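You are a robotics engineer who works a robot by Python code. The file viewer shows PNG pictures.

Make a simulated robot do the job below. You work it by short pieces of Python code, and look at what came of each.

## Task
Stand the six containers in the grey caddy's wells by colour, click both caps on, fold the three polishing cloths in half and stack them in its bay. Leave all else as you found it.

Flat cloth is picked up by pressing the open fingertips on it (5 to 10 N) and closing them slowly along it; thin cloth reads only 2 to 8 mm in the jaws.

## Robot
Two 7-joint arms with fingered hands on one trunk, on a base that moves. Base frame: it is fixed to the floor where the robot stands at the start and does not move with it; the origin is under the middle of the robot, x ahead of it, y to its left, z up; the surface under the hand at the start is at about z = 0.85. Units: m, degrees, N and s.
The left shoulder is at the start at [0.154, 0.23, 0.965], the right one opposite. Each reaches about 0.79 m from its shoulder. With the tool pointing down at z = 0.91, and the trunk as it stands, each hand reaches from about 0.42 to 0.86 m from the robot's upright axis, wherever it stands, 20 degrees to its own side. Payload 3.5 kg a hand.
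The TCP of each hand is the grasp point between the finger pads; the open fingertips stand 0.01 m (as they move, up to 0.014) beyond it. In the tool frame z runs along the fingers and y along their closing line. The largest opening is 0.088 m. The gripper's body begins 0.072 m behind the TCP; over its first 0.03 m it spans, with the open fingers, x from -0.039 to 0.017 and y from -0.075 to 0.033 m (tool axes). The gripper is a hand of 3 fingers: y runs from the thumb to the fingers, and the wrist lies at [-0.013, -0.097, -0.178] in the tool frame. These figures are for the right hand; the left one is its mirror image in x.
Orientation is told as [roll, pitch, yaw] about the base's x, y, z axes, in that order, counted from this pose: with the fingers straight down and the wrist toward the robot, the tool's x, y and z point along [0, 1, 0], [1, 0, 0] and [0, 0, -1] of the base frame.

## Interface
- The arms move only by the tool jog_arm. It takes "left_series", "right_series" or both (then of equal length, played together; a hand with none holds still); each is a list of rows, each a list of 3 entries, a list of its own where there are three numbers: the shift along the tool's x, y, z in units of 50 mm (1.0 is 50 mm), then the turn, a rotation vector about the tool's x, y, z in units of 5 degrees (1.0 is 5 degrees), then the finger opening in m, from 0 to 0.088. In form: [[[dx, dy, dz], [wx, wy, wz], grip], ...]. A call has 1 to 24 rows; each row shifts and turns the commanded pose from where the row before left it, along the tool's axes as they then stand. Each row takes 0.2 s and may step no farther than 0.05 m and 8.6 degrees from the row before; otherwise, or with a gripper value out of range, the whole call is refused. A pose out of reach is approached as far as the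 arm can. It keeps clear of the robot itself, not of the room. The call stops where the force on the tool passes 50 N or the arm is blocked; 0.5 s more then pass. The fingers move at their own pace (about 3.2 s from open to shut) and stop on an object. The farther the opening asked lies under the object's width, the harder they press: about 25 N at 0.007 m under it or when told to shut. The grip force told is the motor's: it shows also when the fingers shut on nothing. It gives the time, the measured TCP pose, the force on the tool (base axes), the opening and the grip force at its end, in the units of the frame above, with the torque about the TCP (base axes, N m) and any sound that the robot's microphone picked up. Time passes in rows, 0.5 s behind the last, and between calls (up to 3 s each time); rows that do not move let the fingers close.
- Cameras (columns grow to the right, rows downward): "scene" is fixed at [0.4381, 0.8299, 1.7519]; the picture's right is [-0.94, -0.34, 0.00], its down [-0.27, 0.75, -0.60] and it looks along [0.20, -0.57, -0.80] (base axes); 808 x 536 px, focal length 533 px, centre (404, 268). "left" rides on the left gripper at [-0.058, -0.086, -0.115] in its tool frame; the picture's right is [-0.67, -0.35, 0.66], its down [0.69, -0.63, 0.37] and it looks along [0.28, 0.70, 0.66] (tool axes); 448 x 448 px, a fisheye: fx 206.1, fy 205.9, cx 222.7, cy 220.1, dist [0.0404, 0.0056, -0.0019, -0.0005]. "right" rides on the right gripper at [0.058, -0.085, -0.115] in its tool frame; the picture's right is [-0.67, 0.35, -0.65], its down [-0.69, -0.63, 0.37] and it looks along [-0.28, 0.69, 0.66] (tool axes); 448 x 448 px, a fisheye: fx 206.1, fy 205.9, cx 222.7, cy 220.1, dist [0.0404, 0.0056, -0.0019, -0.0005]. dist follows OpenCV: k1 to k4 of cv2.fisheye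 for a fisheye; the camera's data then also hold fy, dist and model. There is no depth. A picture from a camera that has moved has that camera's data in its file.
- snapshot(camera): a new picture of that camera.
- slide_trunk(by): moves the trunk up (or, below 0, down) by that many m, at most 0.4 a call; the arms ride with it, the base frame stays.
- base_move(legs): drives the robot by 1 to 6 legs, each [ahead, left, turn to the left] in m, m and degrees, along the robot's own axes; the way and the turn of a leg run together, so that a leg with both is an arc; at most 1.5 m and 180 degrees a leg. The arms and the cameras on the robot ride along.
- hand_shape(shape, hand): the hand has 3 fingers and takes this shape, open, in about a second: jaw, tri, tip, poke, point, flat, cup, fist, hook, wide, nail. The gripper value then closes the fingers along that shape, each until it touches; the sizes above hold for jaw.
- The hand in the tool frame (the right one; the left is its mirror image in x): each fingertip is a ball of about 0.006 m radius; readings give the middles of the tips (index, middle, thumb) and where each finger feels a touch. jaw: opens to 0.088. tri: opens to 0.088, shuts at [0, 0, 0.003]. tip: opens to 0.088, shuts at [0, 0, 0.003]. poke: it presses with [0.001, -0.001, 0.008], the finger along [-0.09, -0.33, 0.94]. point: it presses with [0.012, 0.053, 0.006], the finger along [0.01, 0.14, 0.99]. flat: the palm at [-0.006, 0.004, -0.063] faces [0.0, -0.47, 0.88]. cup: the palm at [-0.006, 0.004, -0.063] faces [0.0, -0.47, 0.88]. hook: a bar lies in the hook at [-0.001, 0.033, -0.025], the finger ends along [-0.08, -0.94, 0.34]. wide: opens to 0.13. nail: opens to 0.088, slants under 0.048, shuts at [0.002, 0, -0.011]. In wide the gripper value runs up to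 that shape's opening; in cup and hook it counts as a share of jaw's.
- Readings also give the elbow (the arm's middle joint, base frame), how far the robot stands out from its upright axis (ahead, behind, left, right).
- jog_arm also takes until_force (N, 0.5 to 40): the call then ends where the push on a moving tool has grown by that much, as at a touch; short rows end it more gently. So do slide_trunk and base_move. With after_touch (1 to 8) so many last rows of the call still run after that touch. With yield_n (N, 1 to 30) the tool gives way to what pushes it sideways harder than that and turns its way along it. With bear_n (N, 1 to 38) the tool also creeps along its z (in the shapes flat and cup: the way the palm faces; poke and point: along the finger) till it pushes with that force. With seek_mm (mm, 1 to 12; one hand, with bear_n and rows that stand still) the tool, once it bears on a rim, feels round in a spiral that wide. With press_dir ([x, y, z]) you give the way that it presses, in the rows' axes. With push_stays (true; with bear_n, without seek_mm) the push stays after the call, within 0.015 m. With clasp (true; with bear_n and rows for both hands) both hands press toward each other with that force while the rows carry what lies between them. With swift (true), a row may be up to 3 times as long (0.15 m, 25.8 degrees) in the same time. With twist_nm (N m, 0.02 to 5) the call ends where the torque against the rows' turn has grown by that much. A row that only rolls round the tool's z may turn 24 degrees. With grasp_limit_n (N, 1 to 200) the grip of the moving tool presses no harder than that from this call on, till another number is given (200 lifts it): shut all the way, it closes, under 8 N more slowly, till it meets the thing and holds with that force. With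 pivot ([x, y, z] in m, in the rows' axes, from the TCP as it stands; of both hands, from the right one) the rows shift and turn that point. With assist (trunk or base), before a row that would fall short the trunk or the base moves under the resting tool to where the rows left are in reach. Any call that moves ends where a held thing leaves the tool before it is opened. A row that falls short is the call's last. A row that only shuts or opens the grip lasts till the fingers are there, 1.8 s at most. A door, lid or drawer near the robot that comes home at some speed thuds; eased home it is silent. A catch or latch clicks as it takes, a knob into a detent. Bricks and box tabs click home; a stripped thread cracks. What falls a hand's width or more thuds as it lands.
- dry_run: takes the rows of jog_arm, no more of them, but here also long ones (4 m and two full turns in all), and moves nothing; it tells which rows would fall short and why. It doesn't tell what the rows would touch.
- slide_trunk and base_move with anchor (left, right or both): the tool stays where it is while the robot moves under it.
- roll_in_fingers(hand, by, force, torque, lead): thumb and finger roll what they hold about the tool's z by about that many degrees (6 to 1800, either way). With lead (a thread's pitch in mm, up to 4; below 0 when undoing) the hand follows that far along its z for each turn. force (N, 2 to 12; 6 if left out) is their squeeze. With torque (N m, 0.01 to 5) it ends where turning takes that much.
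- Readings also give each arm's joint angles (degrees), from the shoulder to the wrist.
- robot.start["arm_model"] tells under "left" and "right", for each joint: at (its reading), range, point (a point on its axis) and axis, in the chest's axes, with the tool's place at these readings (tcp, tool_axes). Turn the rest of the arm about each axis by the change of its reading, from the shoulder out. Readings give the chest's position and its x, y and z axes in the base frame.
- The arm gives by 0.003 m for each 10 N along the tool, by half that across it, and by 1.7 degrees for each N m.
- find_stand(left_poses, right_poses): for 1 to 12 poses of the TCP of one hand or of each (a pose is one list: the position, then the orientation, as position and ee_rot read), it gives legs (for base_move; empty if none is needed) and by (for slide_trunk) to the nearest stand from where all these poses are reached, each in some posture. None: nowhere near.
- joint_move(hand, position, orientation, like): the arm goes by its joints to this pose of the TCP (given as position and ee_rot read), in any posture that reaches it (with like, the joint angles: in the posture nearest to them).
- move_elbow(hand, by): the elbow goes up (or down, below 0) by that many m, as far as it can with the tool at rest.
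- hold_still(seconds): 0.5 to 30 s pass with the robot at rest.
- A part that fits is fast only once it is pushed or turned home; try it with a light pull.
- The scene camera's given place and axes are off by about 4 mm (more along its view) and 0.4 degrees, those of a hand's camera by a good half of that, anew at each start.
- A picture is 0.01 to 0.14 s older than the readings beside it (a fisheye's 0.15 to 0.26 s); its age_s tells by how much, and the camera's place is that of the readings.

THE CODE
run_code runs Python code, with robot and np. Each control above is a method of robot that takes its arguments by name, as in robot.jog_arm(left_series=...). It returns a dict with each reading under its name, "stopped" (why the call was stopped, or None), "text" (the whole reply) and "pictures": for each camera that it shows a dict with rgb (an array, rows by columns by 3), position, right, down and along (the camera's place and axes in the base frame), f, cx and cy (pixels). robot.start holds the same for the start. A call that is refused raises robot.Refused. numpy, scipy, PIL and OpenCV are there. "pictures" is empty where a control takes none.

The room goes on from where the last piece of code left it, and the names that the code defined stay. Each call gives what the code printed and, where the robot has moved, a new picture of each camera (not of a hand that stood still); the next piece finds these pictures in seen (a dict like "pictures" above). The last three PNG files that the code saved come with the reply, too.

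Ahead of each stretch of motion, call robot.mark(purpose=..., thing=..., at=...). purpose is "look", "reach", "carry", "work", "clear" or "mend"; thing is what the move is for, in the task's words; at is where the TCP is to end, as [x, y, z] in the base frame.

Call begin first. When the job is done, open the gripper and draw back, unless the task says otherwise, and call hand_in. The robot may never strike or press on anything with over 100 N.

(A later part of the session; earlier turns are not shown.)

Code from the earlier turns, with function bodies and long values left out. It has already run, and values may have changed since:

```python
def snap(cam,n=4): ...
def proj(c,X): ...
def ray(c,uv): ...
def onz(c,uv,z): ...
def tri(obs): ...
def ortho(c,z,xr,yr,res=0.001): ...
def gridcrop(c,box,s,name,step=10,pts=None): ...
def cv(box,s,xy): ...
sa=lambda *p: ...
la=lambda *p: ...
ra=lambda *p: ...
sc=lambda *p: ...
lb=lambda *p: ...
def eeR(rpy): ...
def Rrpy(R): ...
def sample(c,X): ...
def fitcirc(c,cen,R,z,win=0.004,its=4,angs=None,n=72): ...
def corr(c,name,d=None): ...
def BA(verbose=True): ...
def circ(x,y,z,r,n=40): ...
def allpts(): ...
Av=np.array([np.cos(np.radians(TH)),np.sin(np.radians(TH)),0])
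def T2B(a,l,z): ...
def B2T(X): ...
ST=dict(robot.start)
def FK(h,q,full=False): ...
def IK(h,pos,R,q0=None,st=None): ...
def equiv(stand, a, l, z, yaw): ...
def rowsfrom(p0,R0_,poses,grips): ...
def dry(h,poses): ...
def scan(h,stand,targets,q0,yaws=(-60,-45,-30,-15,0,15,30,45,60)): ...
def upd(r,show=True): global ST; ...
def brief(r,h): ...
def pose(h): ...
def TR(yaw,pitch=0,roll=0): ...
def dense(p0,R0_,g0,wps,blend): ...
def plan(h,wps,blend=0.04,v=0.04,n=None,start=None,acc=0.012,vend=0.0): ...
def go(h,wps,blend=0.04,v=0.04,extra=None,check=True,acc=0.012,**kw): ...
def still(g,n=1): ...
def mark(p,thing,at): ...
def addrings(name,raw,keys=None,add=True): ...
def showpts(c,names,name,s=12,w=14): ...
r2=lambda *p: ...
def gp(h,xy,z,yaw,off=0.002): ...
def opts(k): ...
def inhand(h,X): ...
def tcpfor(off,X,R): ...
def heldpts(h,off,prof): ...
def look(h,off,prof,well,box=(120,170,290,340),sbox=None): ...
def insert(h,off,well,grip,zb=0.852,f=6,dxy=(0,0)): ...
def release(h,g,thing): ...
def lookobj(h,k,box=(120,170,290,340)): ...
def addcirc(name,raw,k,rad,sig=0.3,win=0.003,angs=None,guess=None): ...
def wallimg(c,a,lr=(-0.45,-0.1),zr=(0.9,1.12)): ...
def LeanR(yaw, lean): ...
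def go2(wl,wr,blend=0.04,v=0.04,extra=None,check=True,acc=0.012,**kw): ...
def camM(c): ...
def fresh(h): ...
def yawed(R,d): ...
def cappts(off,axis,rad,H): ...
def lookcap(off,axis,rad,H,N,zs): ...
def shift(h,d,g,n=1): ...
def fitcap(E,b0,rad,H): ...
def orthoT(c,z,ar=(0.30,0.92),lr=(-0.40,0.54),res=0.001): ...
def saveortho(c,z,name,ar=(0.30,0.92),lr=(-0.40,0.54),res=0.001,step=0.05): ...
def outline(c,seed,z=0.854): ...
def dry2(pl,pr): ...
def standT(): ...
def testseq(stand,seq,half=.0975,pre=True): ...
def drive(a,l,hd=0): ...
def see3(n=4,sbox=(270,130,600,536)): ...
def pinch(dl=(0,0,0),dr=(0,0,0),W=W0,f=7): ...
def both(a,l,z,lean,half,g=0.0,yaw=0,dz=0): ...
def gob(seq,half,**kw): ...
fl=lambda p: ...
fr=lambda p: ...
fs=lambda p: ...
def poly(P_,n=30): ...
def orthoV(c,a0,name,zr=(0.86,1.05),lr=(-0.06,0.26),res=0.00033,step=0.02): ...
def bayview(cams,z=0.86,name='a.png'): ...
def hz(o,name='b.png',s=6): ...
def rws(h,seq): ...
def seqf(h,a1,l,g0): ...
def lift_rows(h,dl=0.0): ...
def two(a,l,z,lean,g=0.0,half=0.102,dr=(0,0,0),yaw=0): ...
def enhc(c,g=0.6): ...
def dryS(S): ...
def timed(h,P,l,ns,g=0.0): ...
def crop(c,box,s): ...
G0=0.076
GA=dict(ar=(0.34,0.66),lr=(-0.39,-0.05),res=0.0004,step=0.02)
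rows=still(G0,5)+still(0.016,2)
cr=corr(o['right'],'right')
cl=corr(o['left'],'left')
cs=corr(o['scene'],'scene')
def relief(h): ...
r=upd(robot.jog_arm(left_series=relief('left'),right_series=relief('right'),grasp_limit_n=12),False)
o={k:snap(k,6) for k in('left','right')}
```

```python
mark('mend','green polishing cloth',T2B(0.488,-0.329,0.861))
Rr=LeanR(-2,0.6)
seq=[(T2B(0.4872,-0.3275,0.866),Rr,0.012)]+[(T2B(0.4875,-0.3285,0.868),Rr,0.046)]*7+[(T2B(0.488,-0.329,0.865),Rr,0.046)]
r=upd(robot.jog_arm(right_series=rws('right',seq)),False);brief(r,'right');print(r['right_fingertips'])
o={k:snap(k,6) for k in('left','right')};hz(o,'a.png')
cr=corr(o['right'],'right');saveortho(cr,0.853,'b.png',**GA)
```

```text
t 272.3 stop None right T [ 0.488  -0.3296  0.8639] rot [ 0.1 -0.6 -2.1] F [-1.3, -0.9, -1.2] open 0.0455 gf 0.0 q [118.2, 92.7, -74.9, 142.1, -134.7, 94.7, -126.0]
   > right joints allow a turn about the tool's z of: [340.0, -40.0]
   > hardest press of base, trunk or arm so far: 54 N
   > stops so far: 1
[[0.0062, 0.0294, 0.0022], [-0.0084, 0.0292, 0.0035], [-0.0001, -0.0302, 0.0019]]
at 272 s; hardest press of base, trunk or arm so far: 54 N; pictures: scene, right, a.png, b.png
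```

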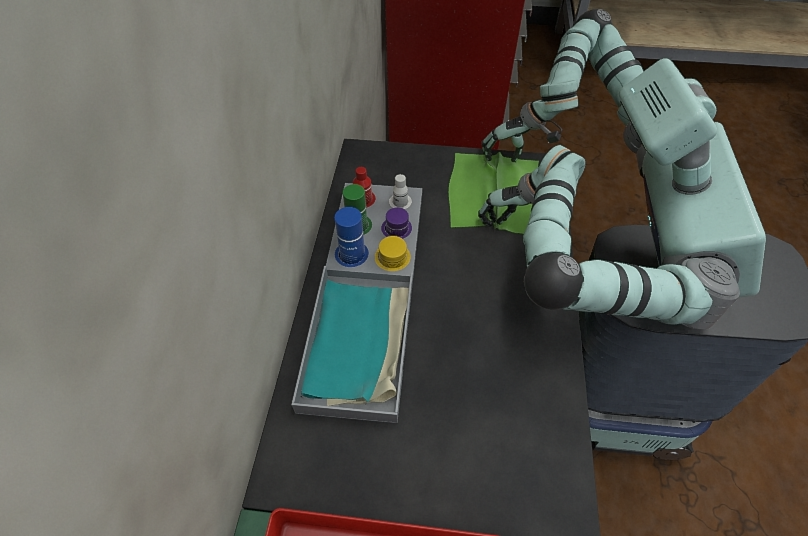

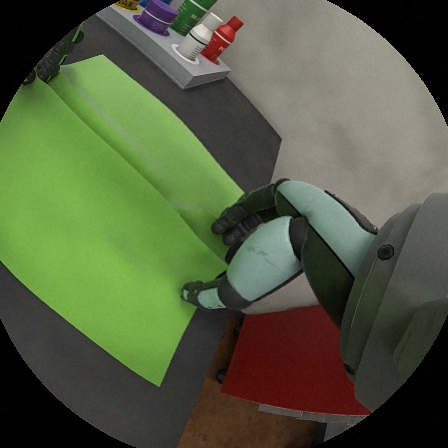

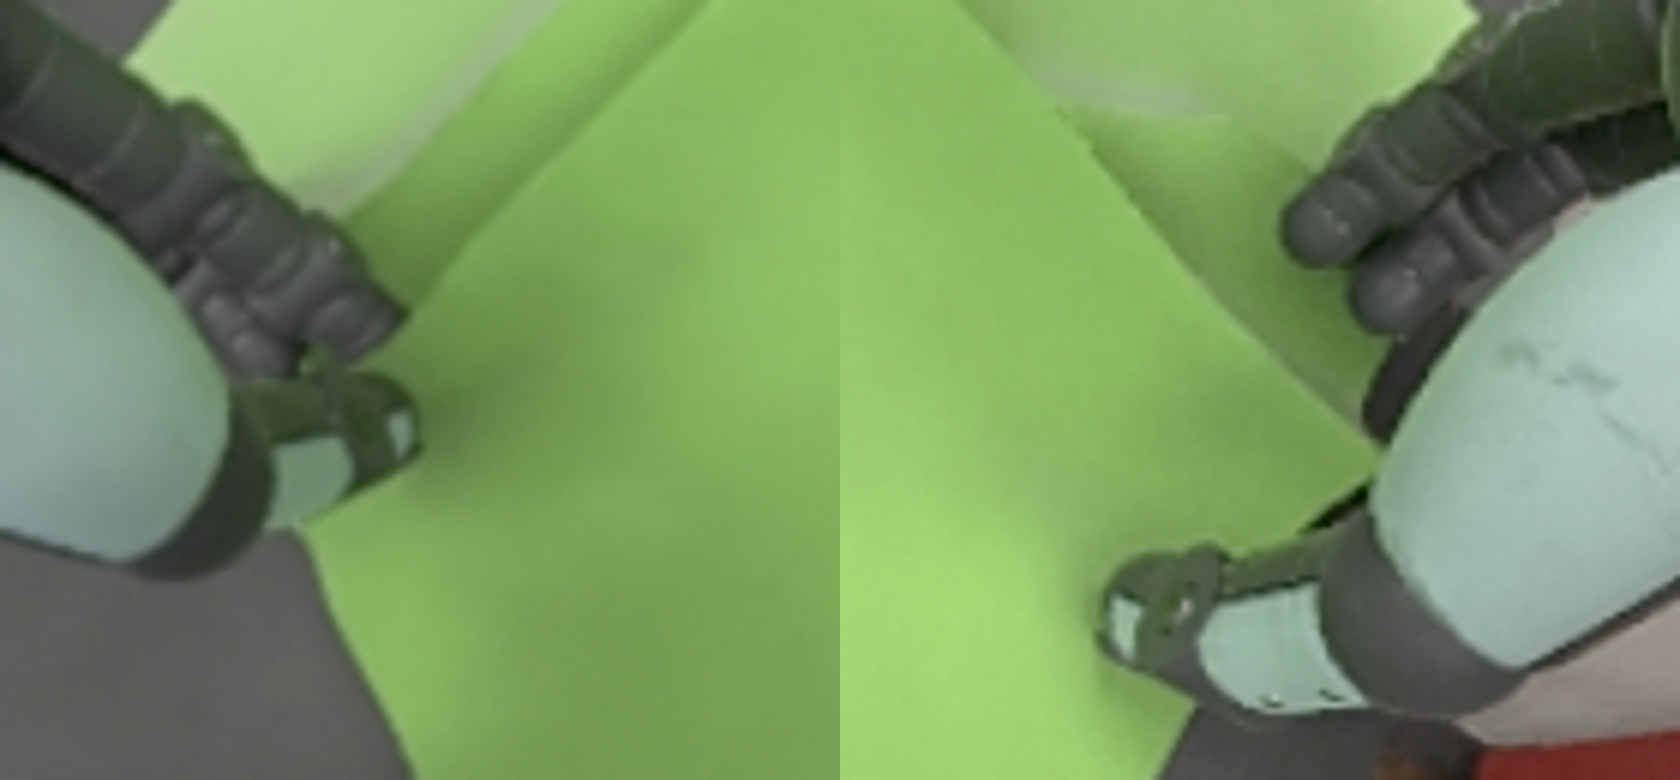

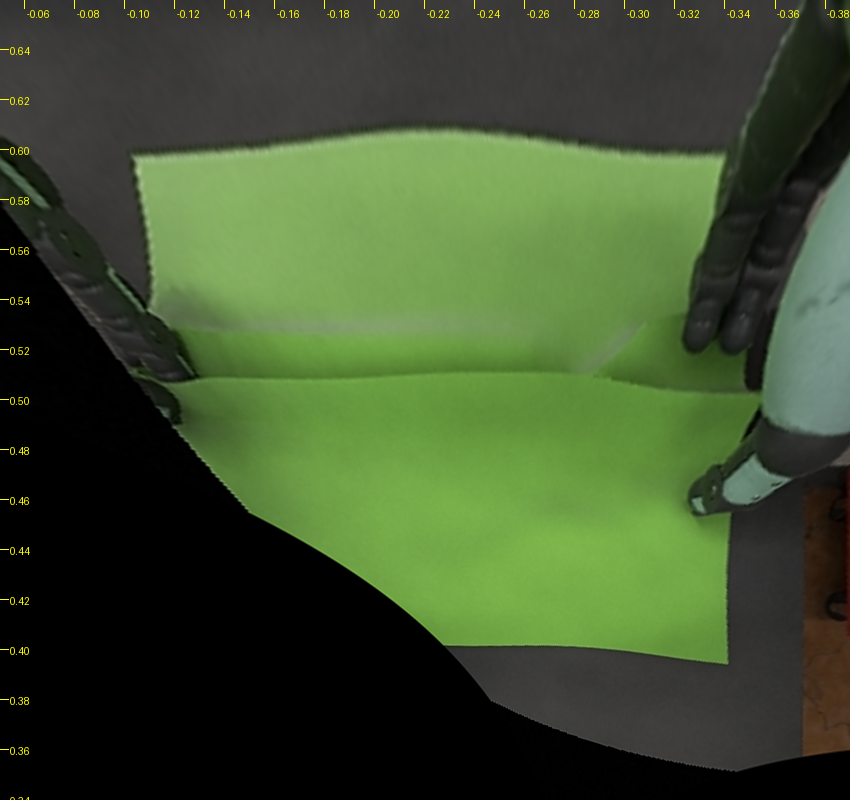

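```python
mark('mend','green polishing cloth',T2B(0.490,-0.329,0.860))
rows=shift('right',Av*0.002,0.046,1)+still(0.046,3)+still(0.0,2)
r=upd(robot.jog_arm(right_series=rows,bear_n=4,grasp_limit_n=12),False);brief(r,'right');print(r['right_fingertips'])
o={k:snap(k,6) for k in('left','right')};hz(o,'a.png')
cr=corr(o['right'],'right');saveortho(cr,0.853,'b.png',**GA)
```

```text
t 276.2 stop None right T [ 0.4909 -0.3288  0.8611] rot [ 0.1 -0.7 -2.1] F [4.0, -0.7, 6.0] open 0.0059 gf 12.0 q [117.5, 92.3, -75.1, 141.8, -135.5, 94.2, -125.6]
   > right joints allow a turn about the tool's z of: [330.0, -40.0]
   > hardest press of base, trunk or arm so far: 54 N
   > stops so far: 1
[[0.0044, -0.0026, 0.002], [-0.0089, 0.0054, 0.0009], [0.0012, -0.0146, 0.0021]]
at 277 s; hardest press of base, trunk or arm so far: 54 N; pictures: scene, right, a.png, b.png
```

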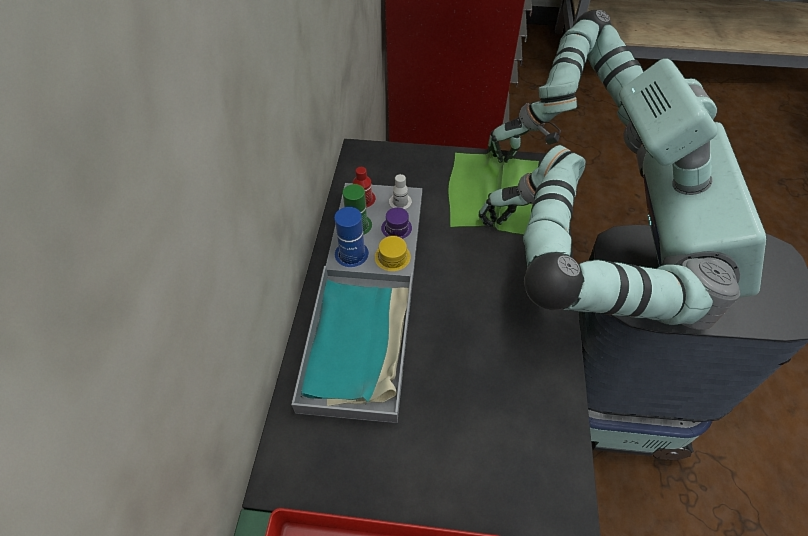

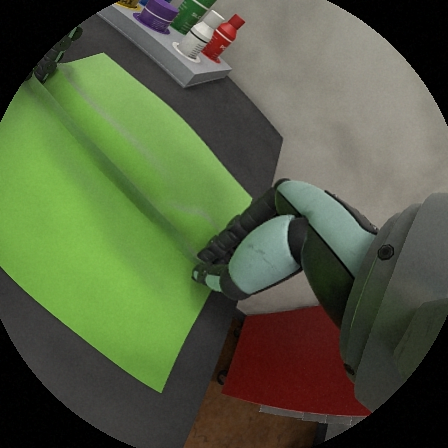

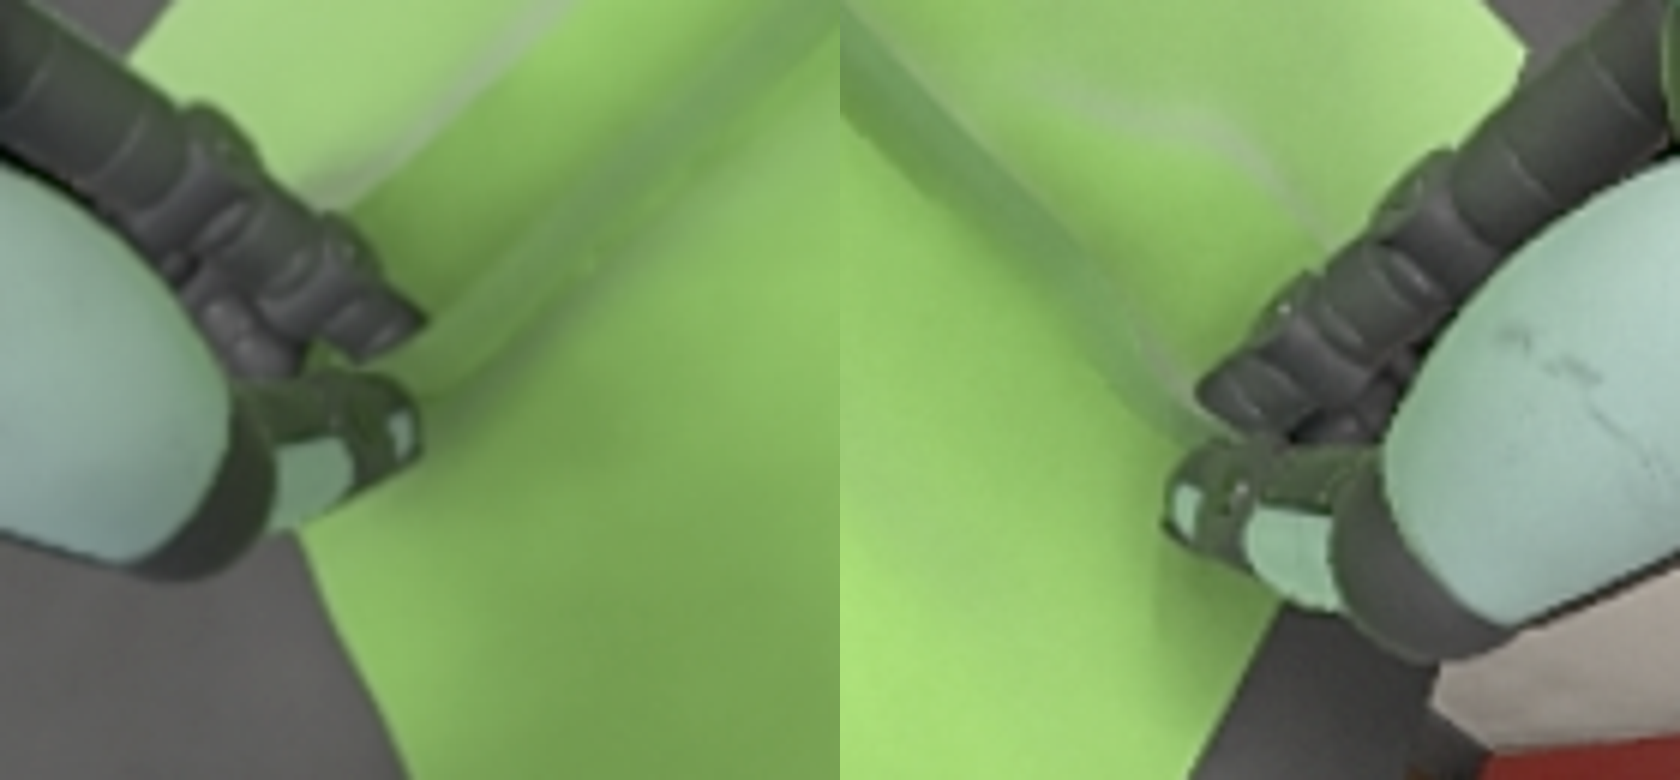

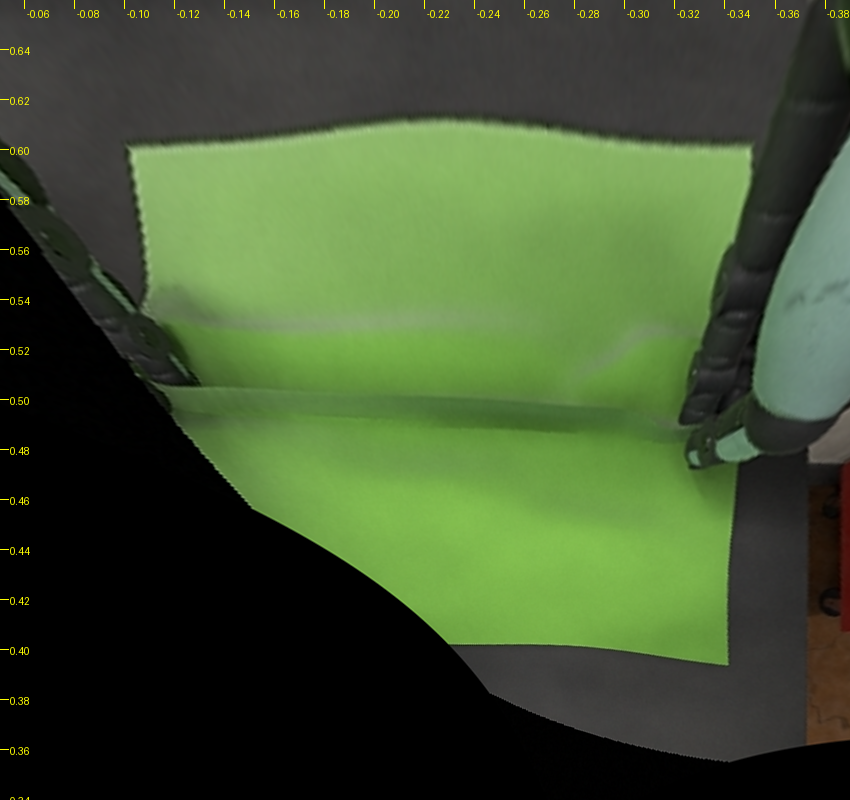

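```python
mark('work','green polishing cloth',T2B(0.497,-0.122,0.90))
r=upd(robot.jog_arm(left_series=lift_rows('left',-0.001),right_series=lift_rows('right',0.001)),False);brief(r,'left');brief(r,'right');print(r['left_fingertips'],r['right_fingertips'])
o=see3(3,(400,100,620,280));hz(o,'c.png')
```

```text
t 280.0 stop None left T [ 0.497  -0.1226  0.9009] rot [-0.3  0.2 -2. ] F [-0.6, -1.3, -0.9] open 0.0053 gf 12.4 q [131.4, 48.4, -75.0, 119.9, 114.4, -112.8, 135.9]
   > left joints allow a turn about the tool's z of: [130.0, -60.0]
   > right joints allow a turn about the tool's z of: [340.0, -30.0]
   > hardest press of base, trunk or arm so far: 54 N
   > stops so far: 1
t 280.0 stop None right T [ 0.4903 -0.3288  0.9003] rot [ 0.1 -0.6 -2.1] F [2.1, 0.4, -3.7] open 0.001 gf 12.4 q [122.5, 92.7, -71.9, 138.8, -129.6, 98.7, -131.5]
   > left joints allow a turn about the tool's z of: [130.0, -60.0]
   > right joints allow a turn about the tool's z of: [340.0, -30.0]
   > hardest press of base, trunk or arm so far: 54 N
   > stops so far: 1
[[-0.0073, 0.0053, 0.004], [0.0091, 0.0149, 0.0022], [0.0016, -0.0001, 0.0001]] [[0.0045, -0.0011, 0.0015], [-0.0096, -0.0012, 0.0009], [-0.0007, -0.012, 0.0016]]
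at 280 s; hardest press of base, trunk or arm so far: 54 N; pictures: scene, right, left, a.png, b.png, c.png
```

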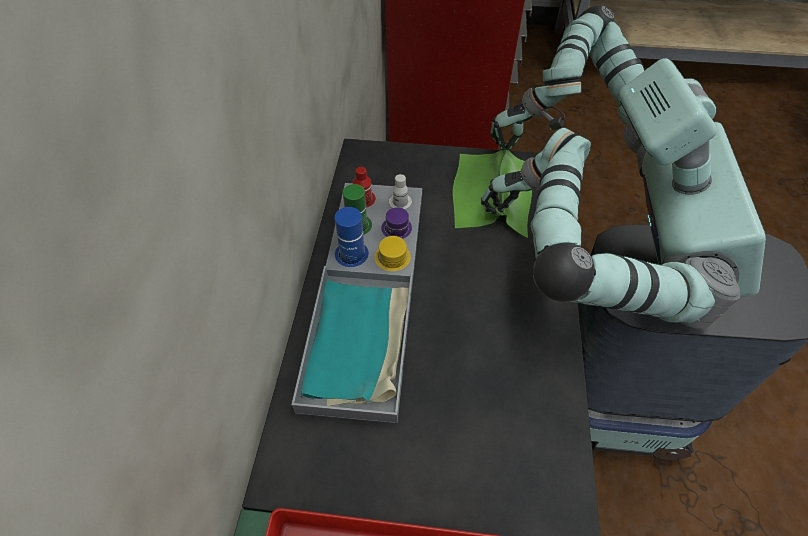

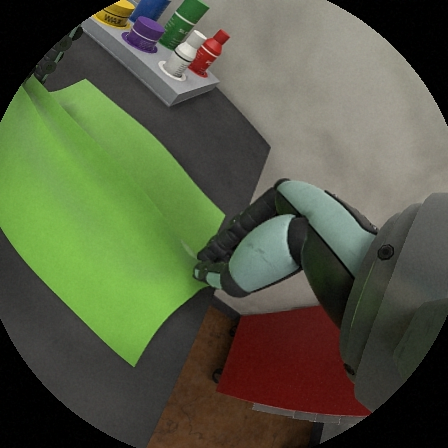

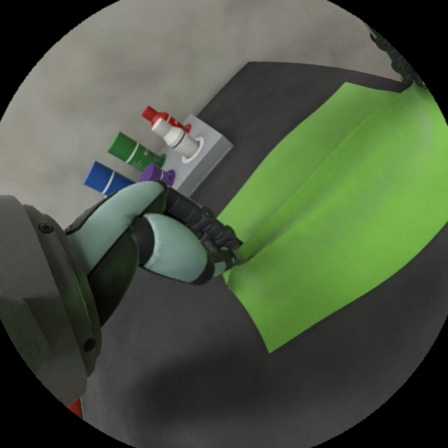

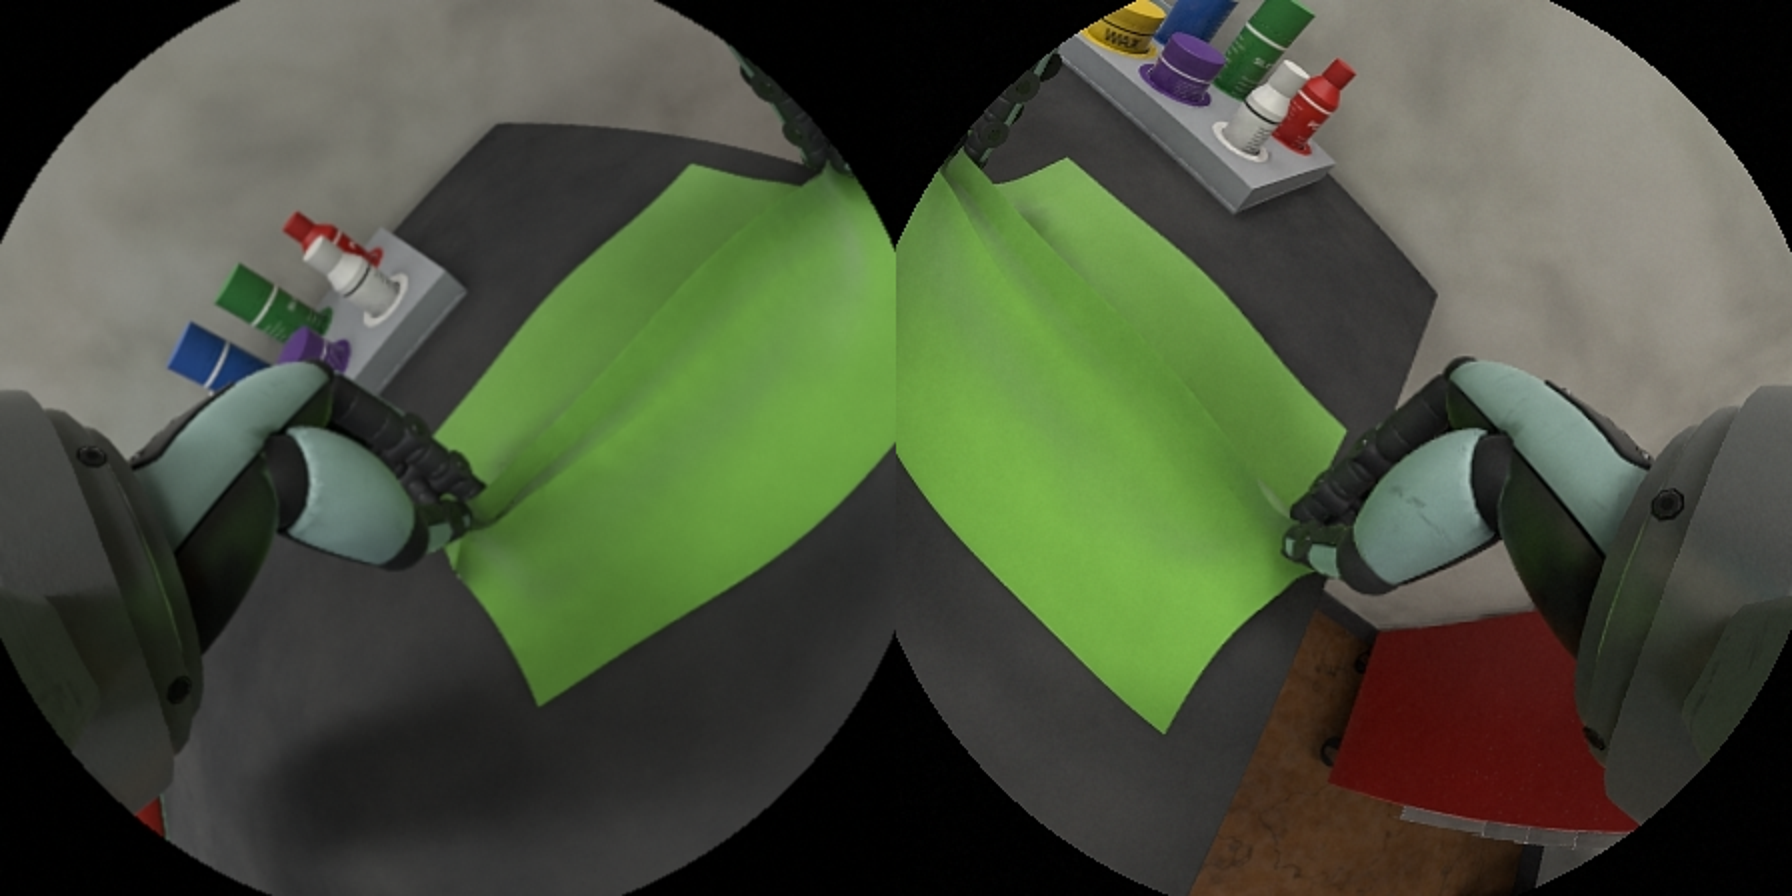

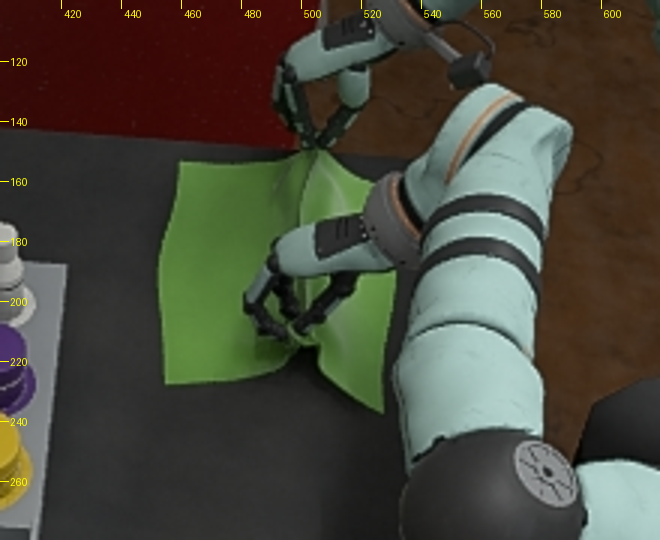

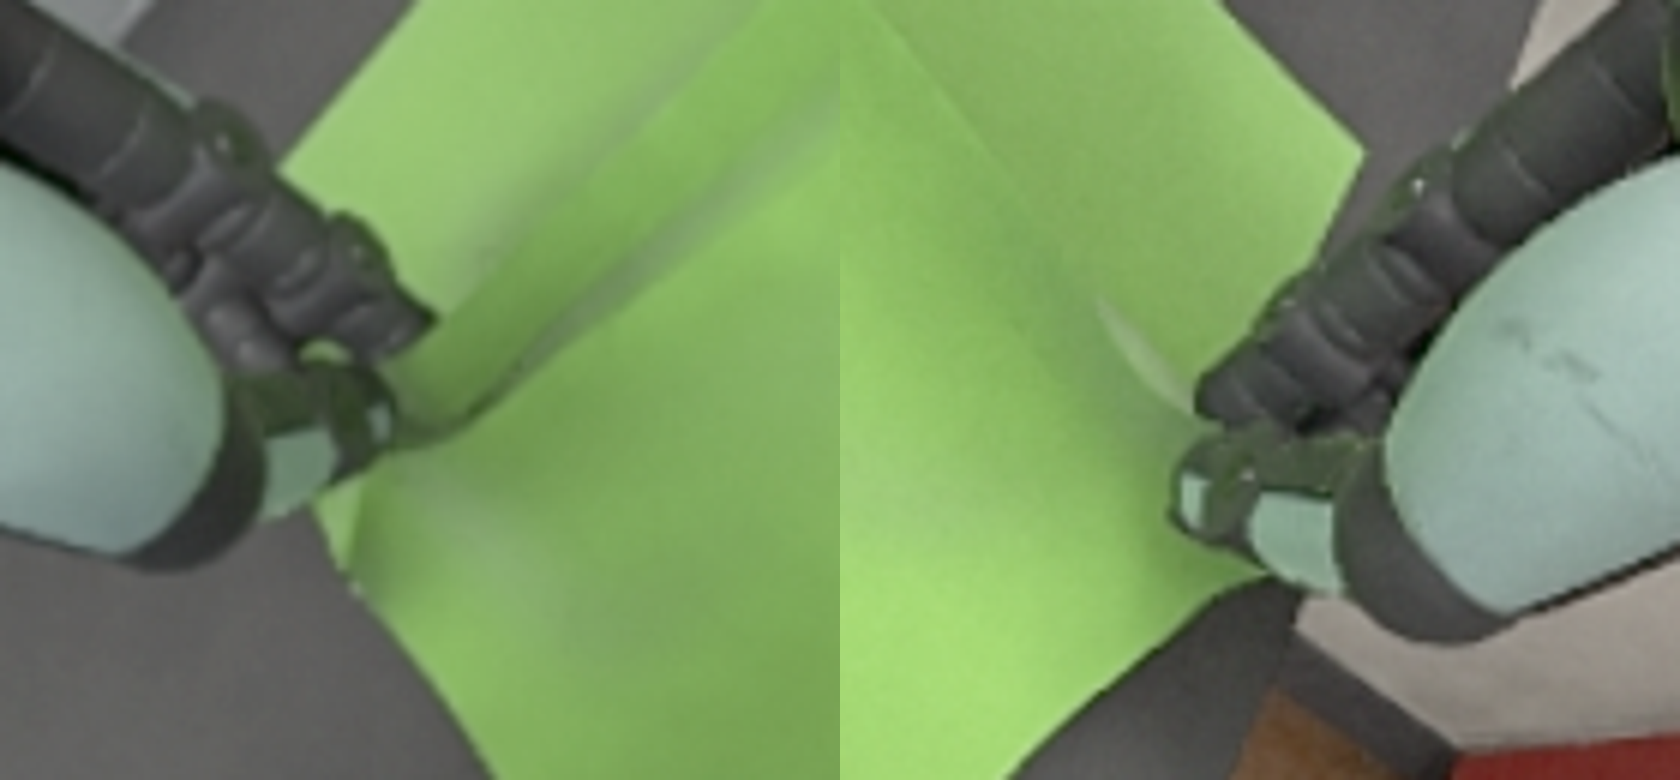

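```python
r=upd(robot.jog_arm(left_series=still(0.0,4),grasp_limit_n=8),False);brief(r,'left');print(r['left_fingertips'],r['right_fingertips'],r['right_grasp_force'])
o={k:snap(k,8) for k in('left','right','scene')};hz(o,'a.png')
gridcrop(enhc(o['scene'],0.8),(465,175,535,245),12,'b.png')
gridcrop(enhc(o['right'],0.7),(10,20,110,130),8,'c.png')
```

```text
t 281.1 stop None left T [ 0.497  -0.1226  0.9009] rot [-0.3  0.2 -2. ] F [-0.7, -1.5, -1.0] open 0.005 gf 8.1 q [131.4, 48.4, -75.0, 119.9, 114.3, -112.8, 136.0]
   > left joints allow a turn about the tool's z of: [130.0, -60.0]
   > hardest press of base, trunk or arm so far: 54 N
   > stops so far: 1
[[-0.0073, 0.0053, 0.004], [0.0091, 0.0161, 0.0021], [0.0038, 0.0002, -0.0005]] [[0.0045, -0.0011, 0.0015], [-0.0096, -0.0012, 0.0009], [-0.0007, -0.012, 0.0016]] 12.1
at 281 s; hardest press of base, trunk or arm so far: 54 N; pictures: scene, a.png, b.png, c.png
```

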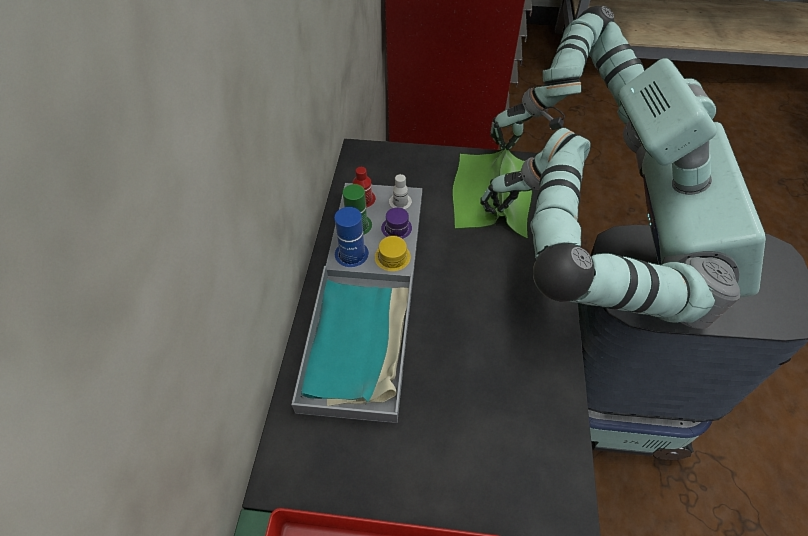

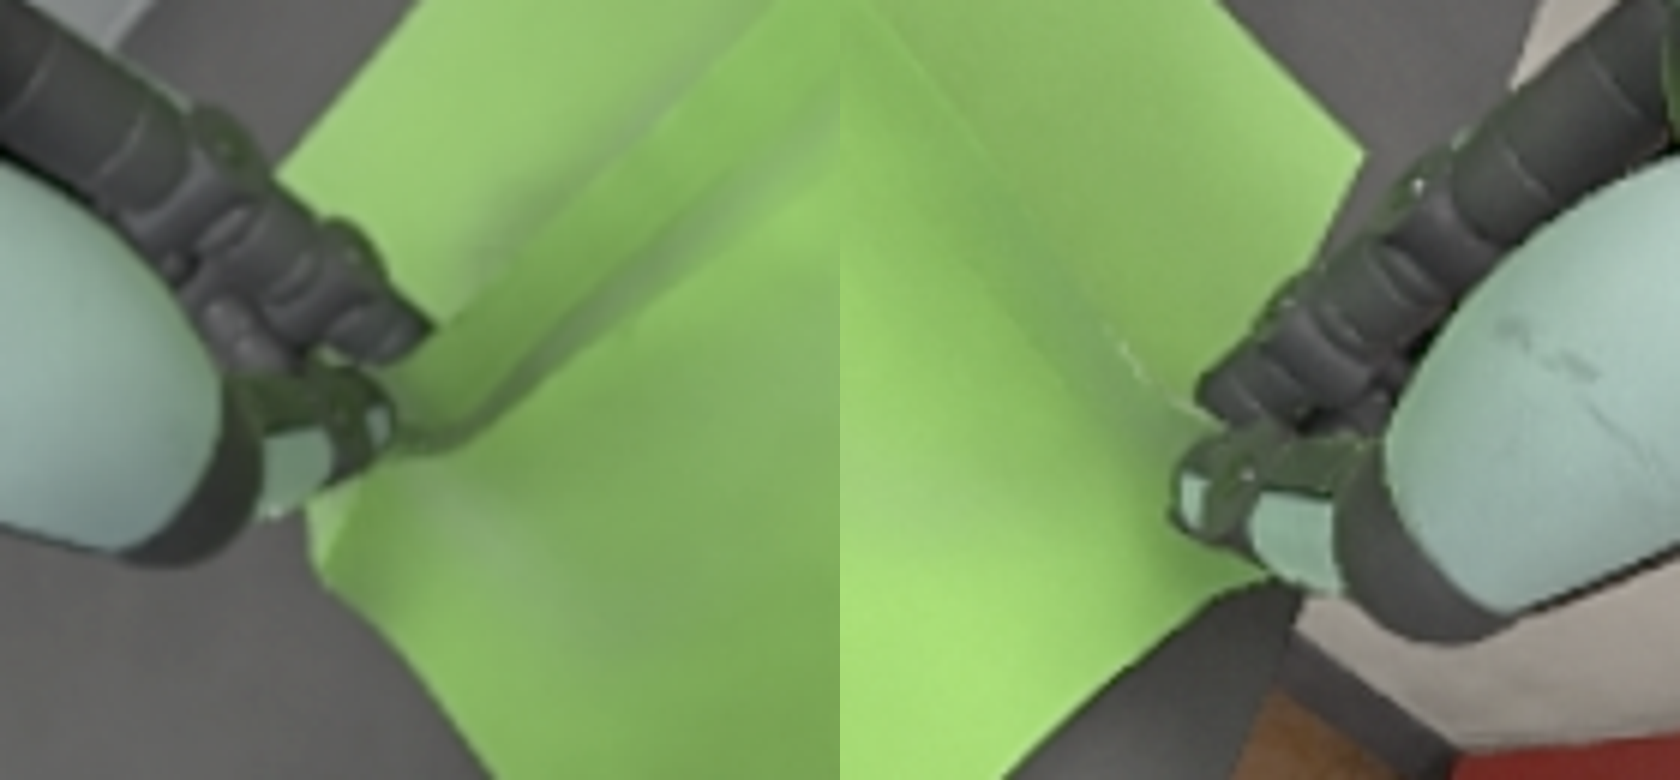

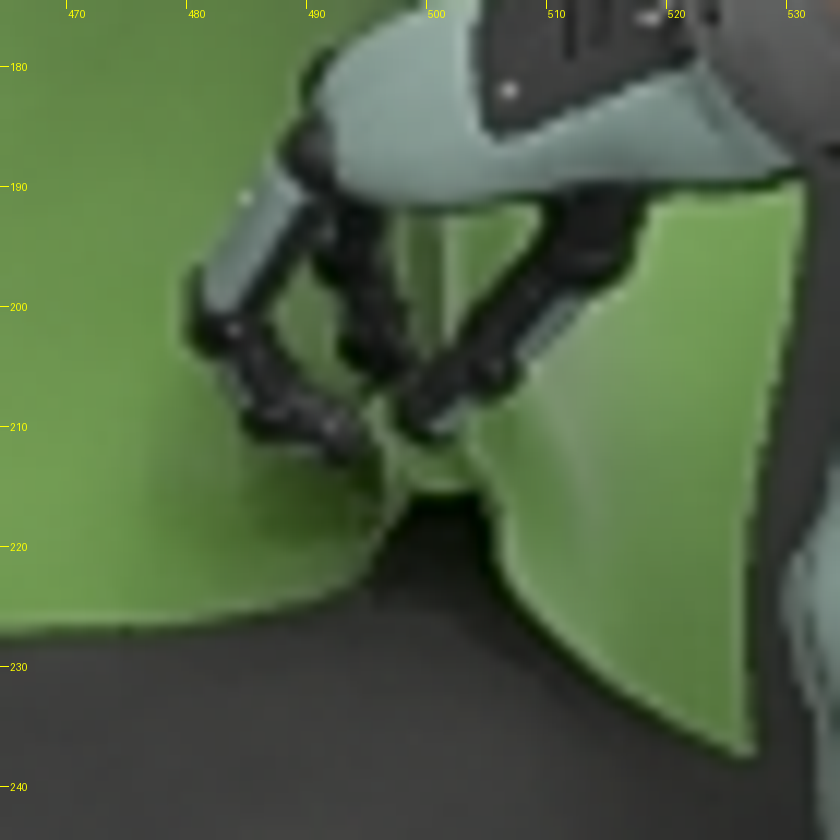

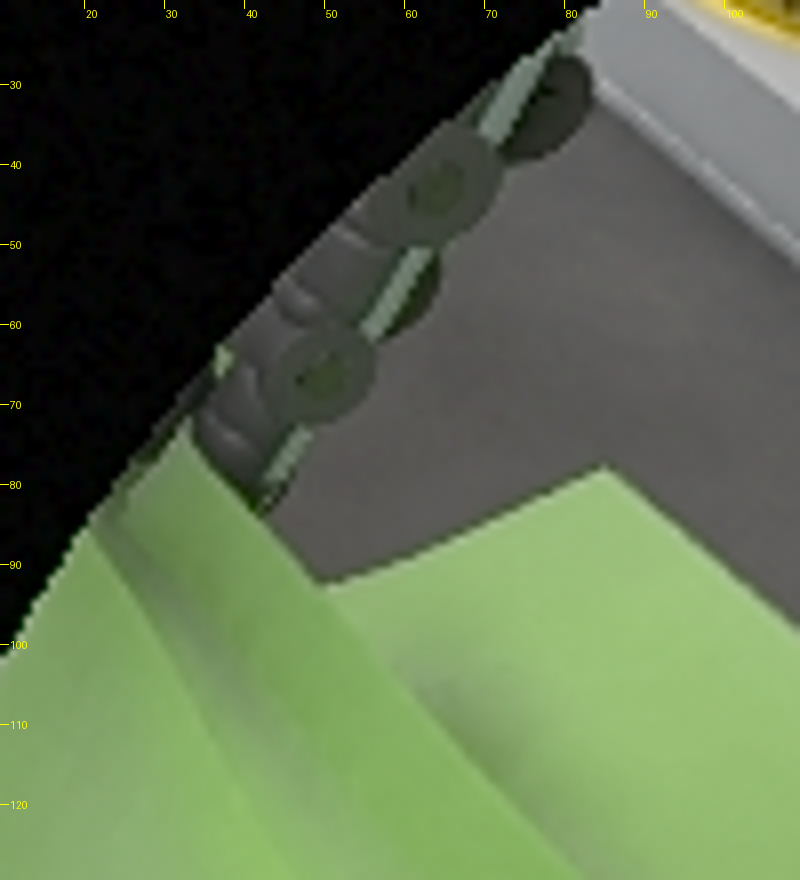

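```python
mark('mend','green polishing cloth',T2B(0.500,-0.122,0.884))
r=go2([(T2B(0.500,-0.122,0.892),LeanR(-2,0),0.0)],[(T2B(0.4905,-0.3288,0.894),LeanR(-2,0.5),0.0)],v=0.006,acc=0.006,extra=(still(0.036),still(0.0)))
print(r['left_fingertips'],r['right_fingertips'])
o={k:snap(k,8) for k in('left','right','scene')};hz(o,'a.png')
gridcrop(enhc(o['scene'],0.8),(465,175,535,245),12,'b.png')
gridcrop(enhc(o['right'],0.7),(0,20,130,160),7,'c.png')
```

```text
t 282.8 stop None left T [ 0.4997 -0.122   0.8922] rot [ 0.3 -0.2 -2. ] F [-0.5, -1.0, -0.4] open 0.0363 gf 0.1 q [130.6, 48.0, -75.8, 120.2, 112.8, -112.8, 136.2]
   > left joints allow a turn about the tool's z of: [140.0, -60.0]
   > right joints allow a turn about the tool's z of: [340.0, -30.0]
   > hardest press of base, trunk or arm so far: 54 N
   > stops so far: 1
t 282.8 stop None right T [ 0.491  -0.3284  0.8938] rot [ 0.1 -0.6 -2.1] F [1.1, -0.7, -2.3] open 0.001 gf 12.5 q [121.6, 92.5, -72.2, 139.2, -130.5, 98.0, -130.6]
   > left joints allow a turn about the tool's z of: [140.0, -60.0]
   > right joints allow a turn about the tool's z of: [340.0, -30.0]
   > hardest press of base, trunk or arm so far: 54 N
   > stops so far: 1
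   rows 4 err [-0.0003 -0.0001  0.0002] [ 0.0004  0.0005 -0.0002]
[[-0.0054, 0.0246, 0.0033], [0.0083, 0.0235, 0.004], [-0.0002, -0.025, 0.0026]] [[0.0045, -0.0011, 0.0015], [-0.0096, -0.0012, 0.0009], [-0.0007, -0.012, 0.0016]]
at 283 s; hardest press of base, trunk or arm so far: 54 N; pictures: scene, right, left, a.png, b.png, c.png
```

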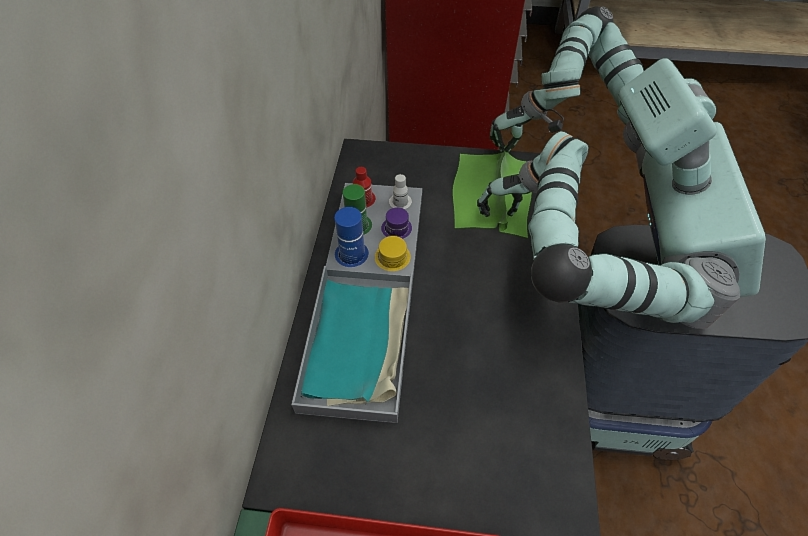

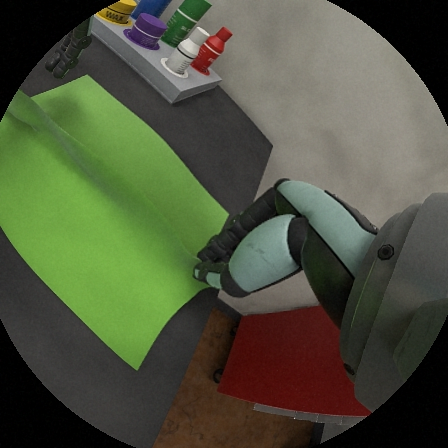

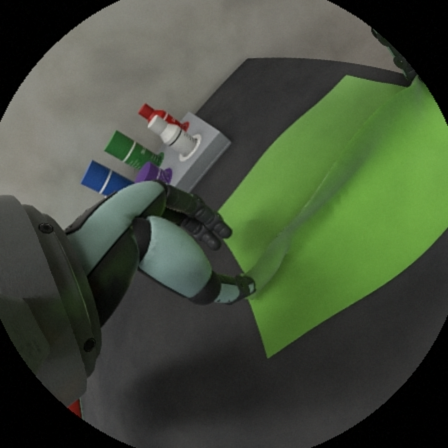

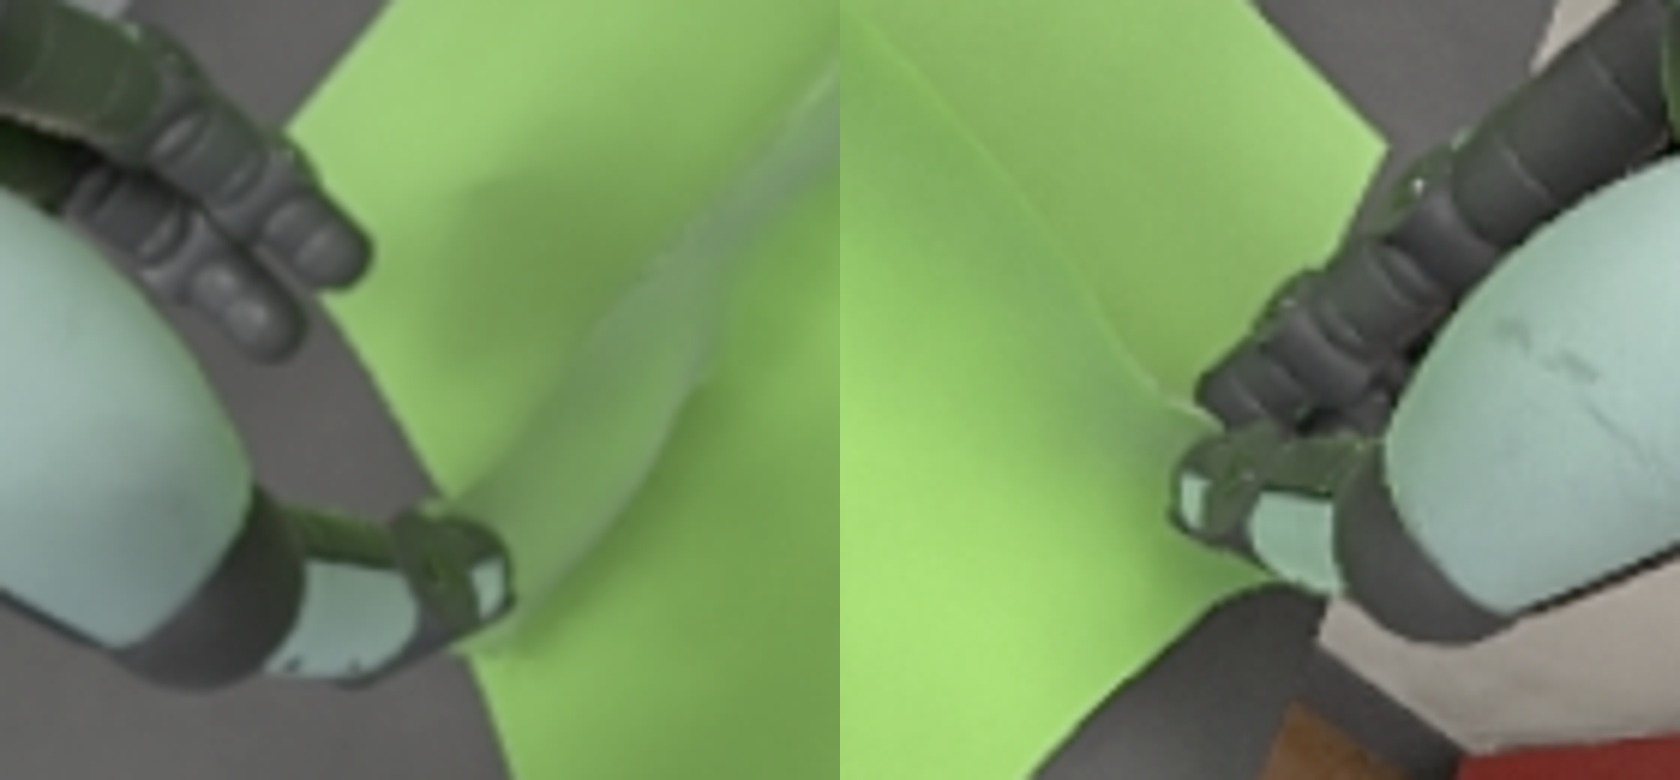

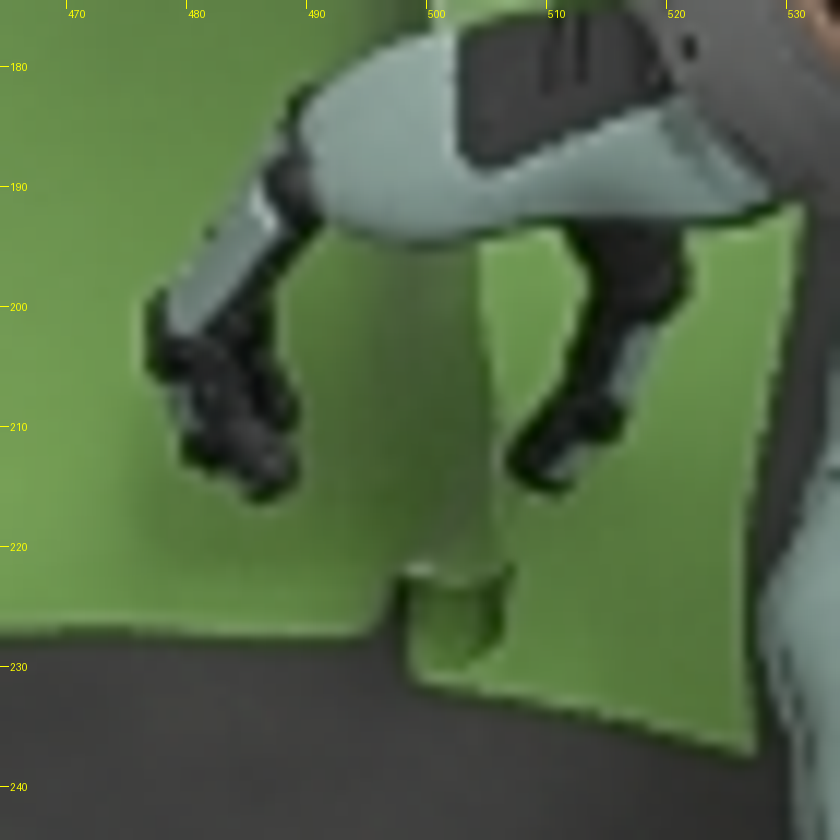

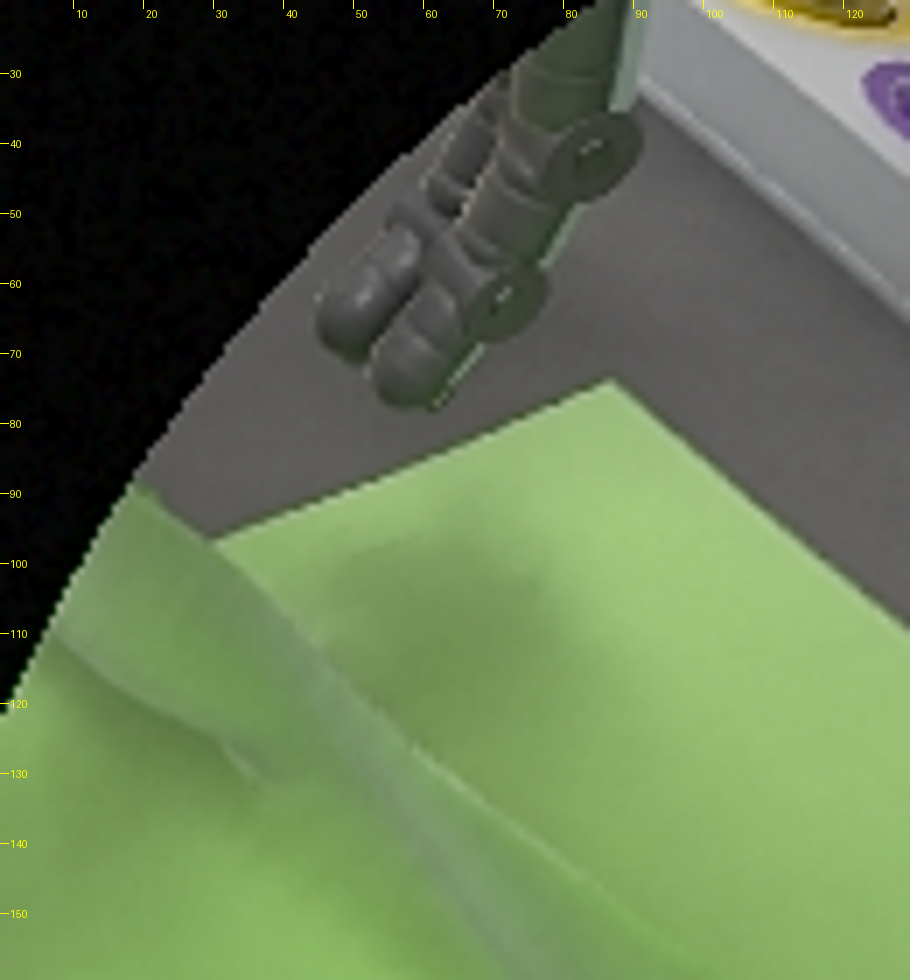

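```python
cs=corr(o['scene'],'scene');cl=corr(o['left'],'left');cr=corr(o['right'],'right')
for nm,uv,zs in(('far base',(495.5,227.3),(0.853,)),('top',(499,221.8),(0.87,0.875,0.88)),('overhang',(507,222),(0.87,0.875,0.88)),('near base',(499,231),(0.853,)),('near corner',(527.5,237.3),(0.853,)),('far corner',(454.5,227.5),(0.853,))):
    print(nm,[B2T(np.ravel(onz(cs,np.array(uv,float),z))).round(4).tolist() for z in zs])
X=tri([(cs,(499,221.8)),(cr,(18.5,89))]);print('top',X[1],B2T(X[0]))
X=tri([(cs,(507,222)),(cl,(246,298.5))]);print('overhang',X[1],B2T(X[0]))
saveortho(cl,0.872,'a.png',**GA)
```

```text
far base [[0.5001, -0.1086, 0.853]]
top [[0.4948, -0.1103, 0.87], [0.4955, -0.1058, 0.875], [0.4962, -0.1012, 0.88]]
overhang [[0.4772, -0.1116, 0.87], [0.478, -0.107, 0.875], [0.4789, -0.1024, 0.88]]
near base [[0.4924, -0.0985, 0.853]]
near corner [[0.4301, -0.0866, 0.853]]
far corner [[0.5911, -0.0985, 0.853]]
top [array([0., 0.]), array([ 0.1, -0. ])] [ 0.4948 -0.1094  0.871 ]
overhang [array([0.6, 0.4]), array([-0.5, -2. ])] [ 0.4763 -0.1078  0.8731]
at 283 s; hardest press of base, trunk or arm so far: 54 N; pictures: a.png
```

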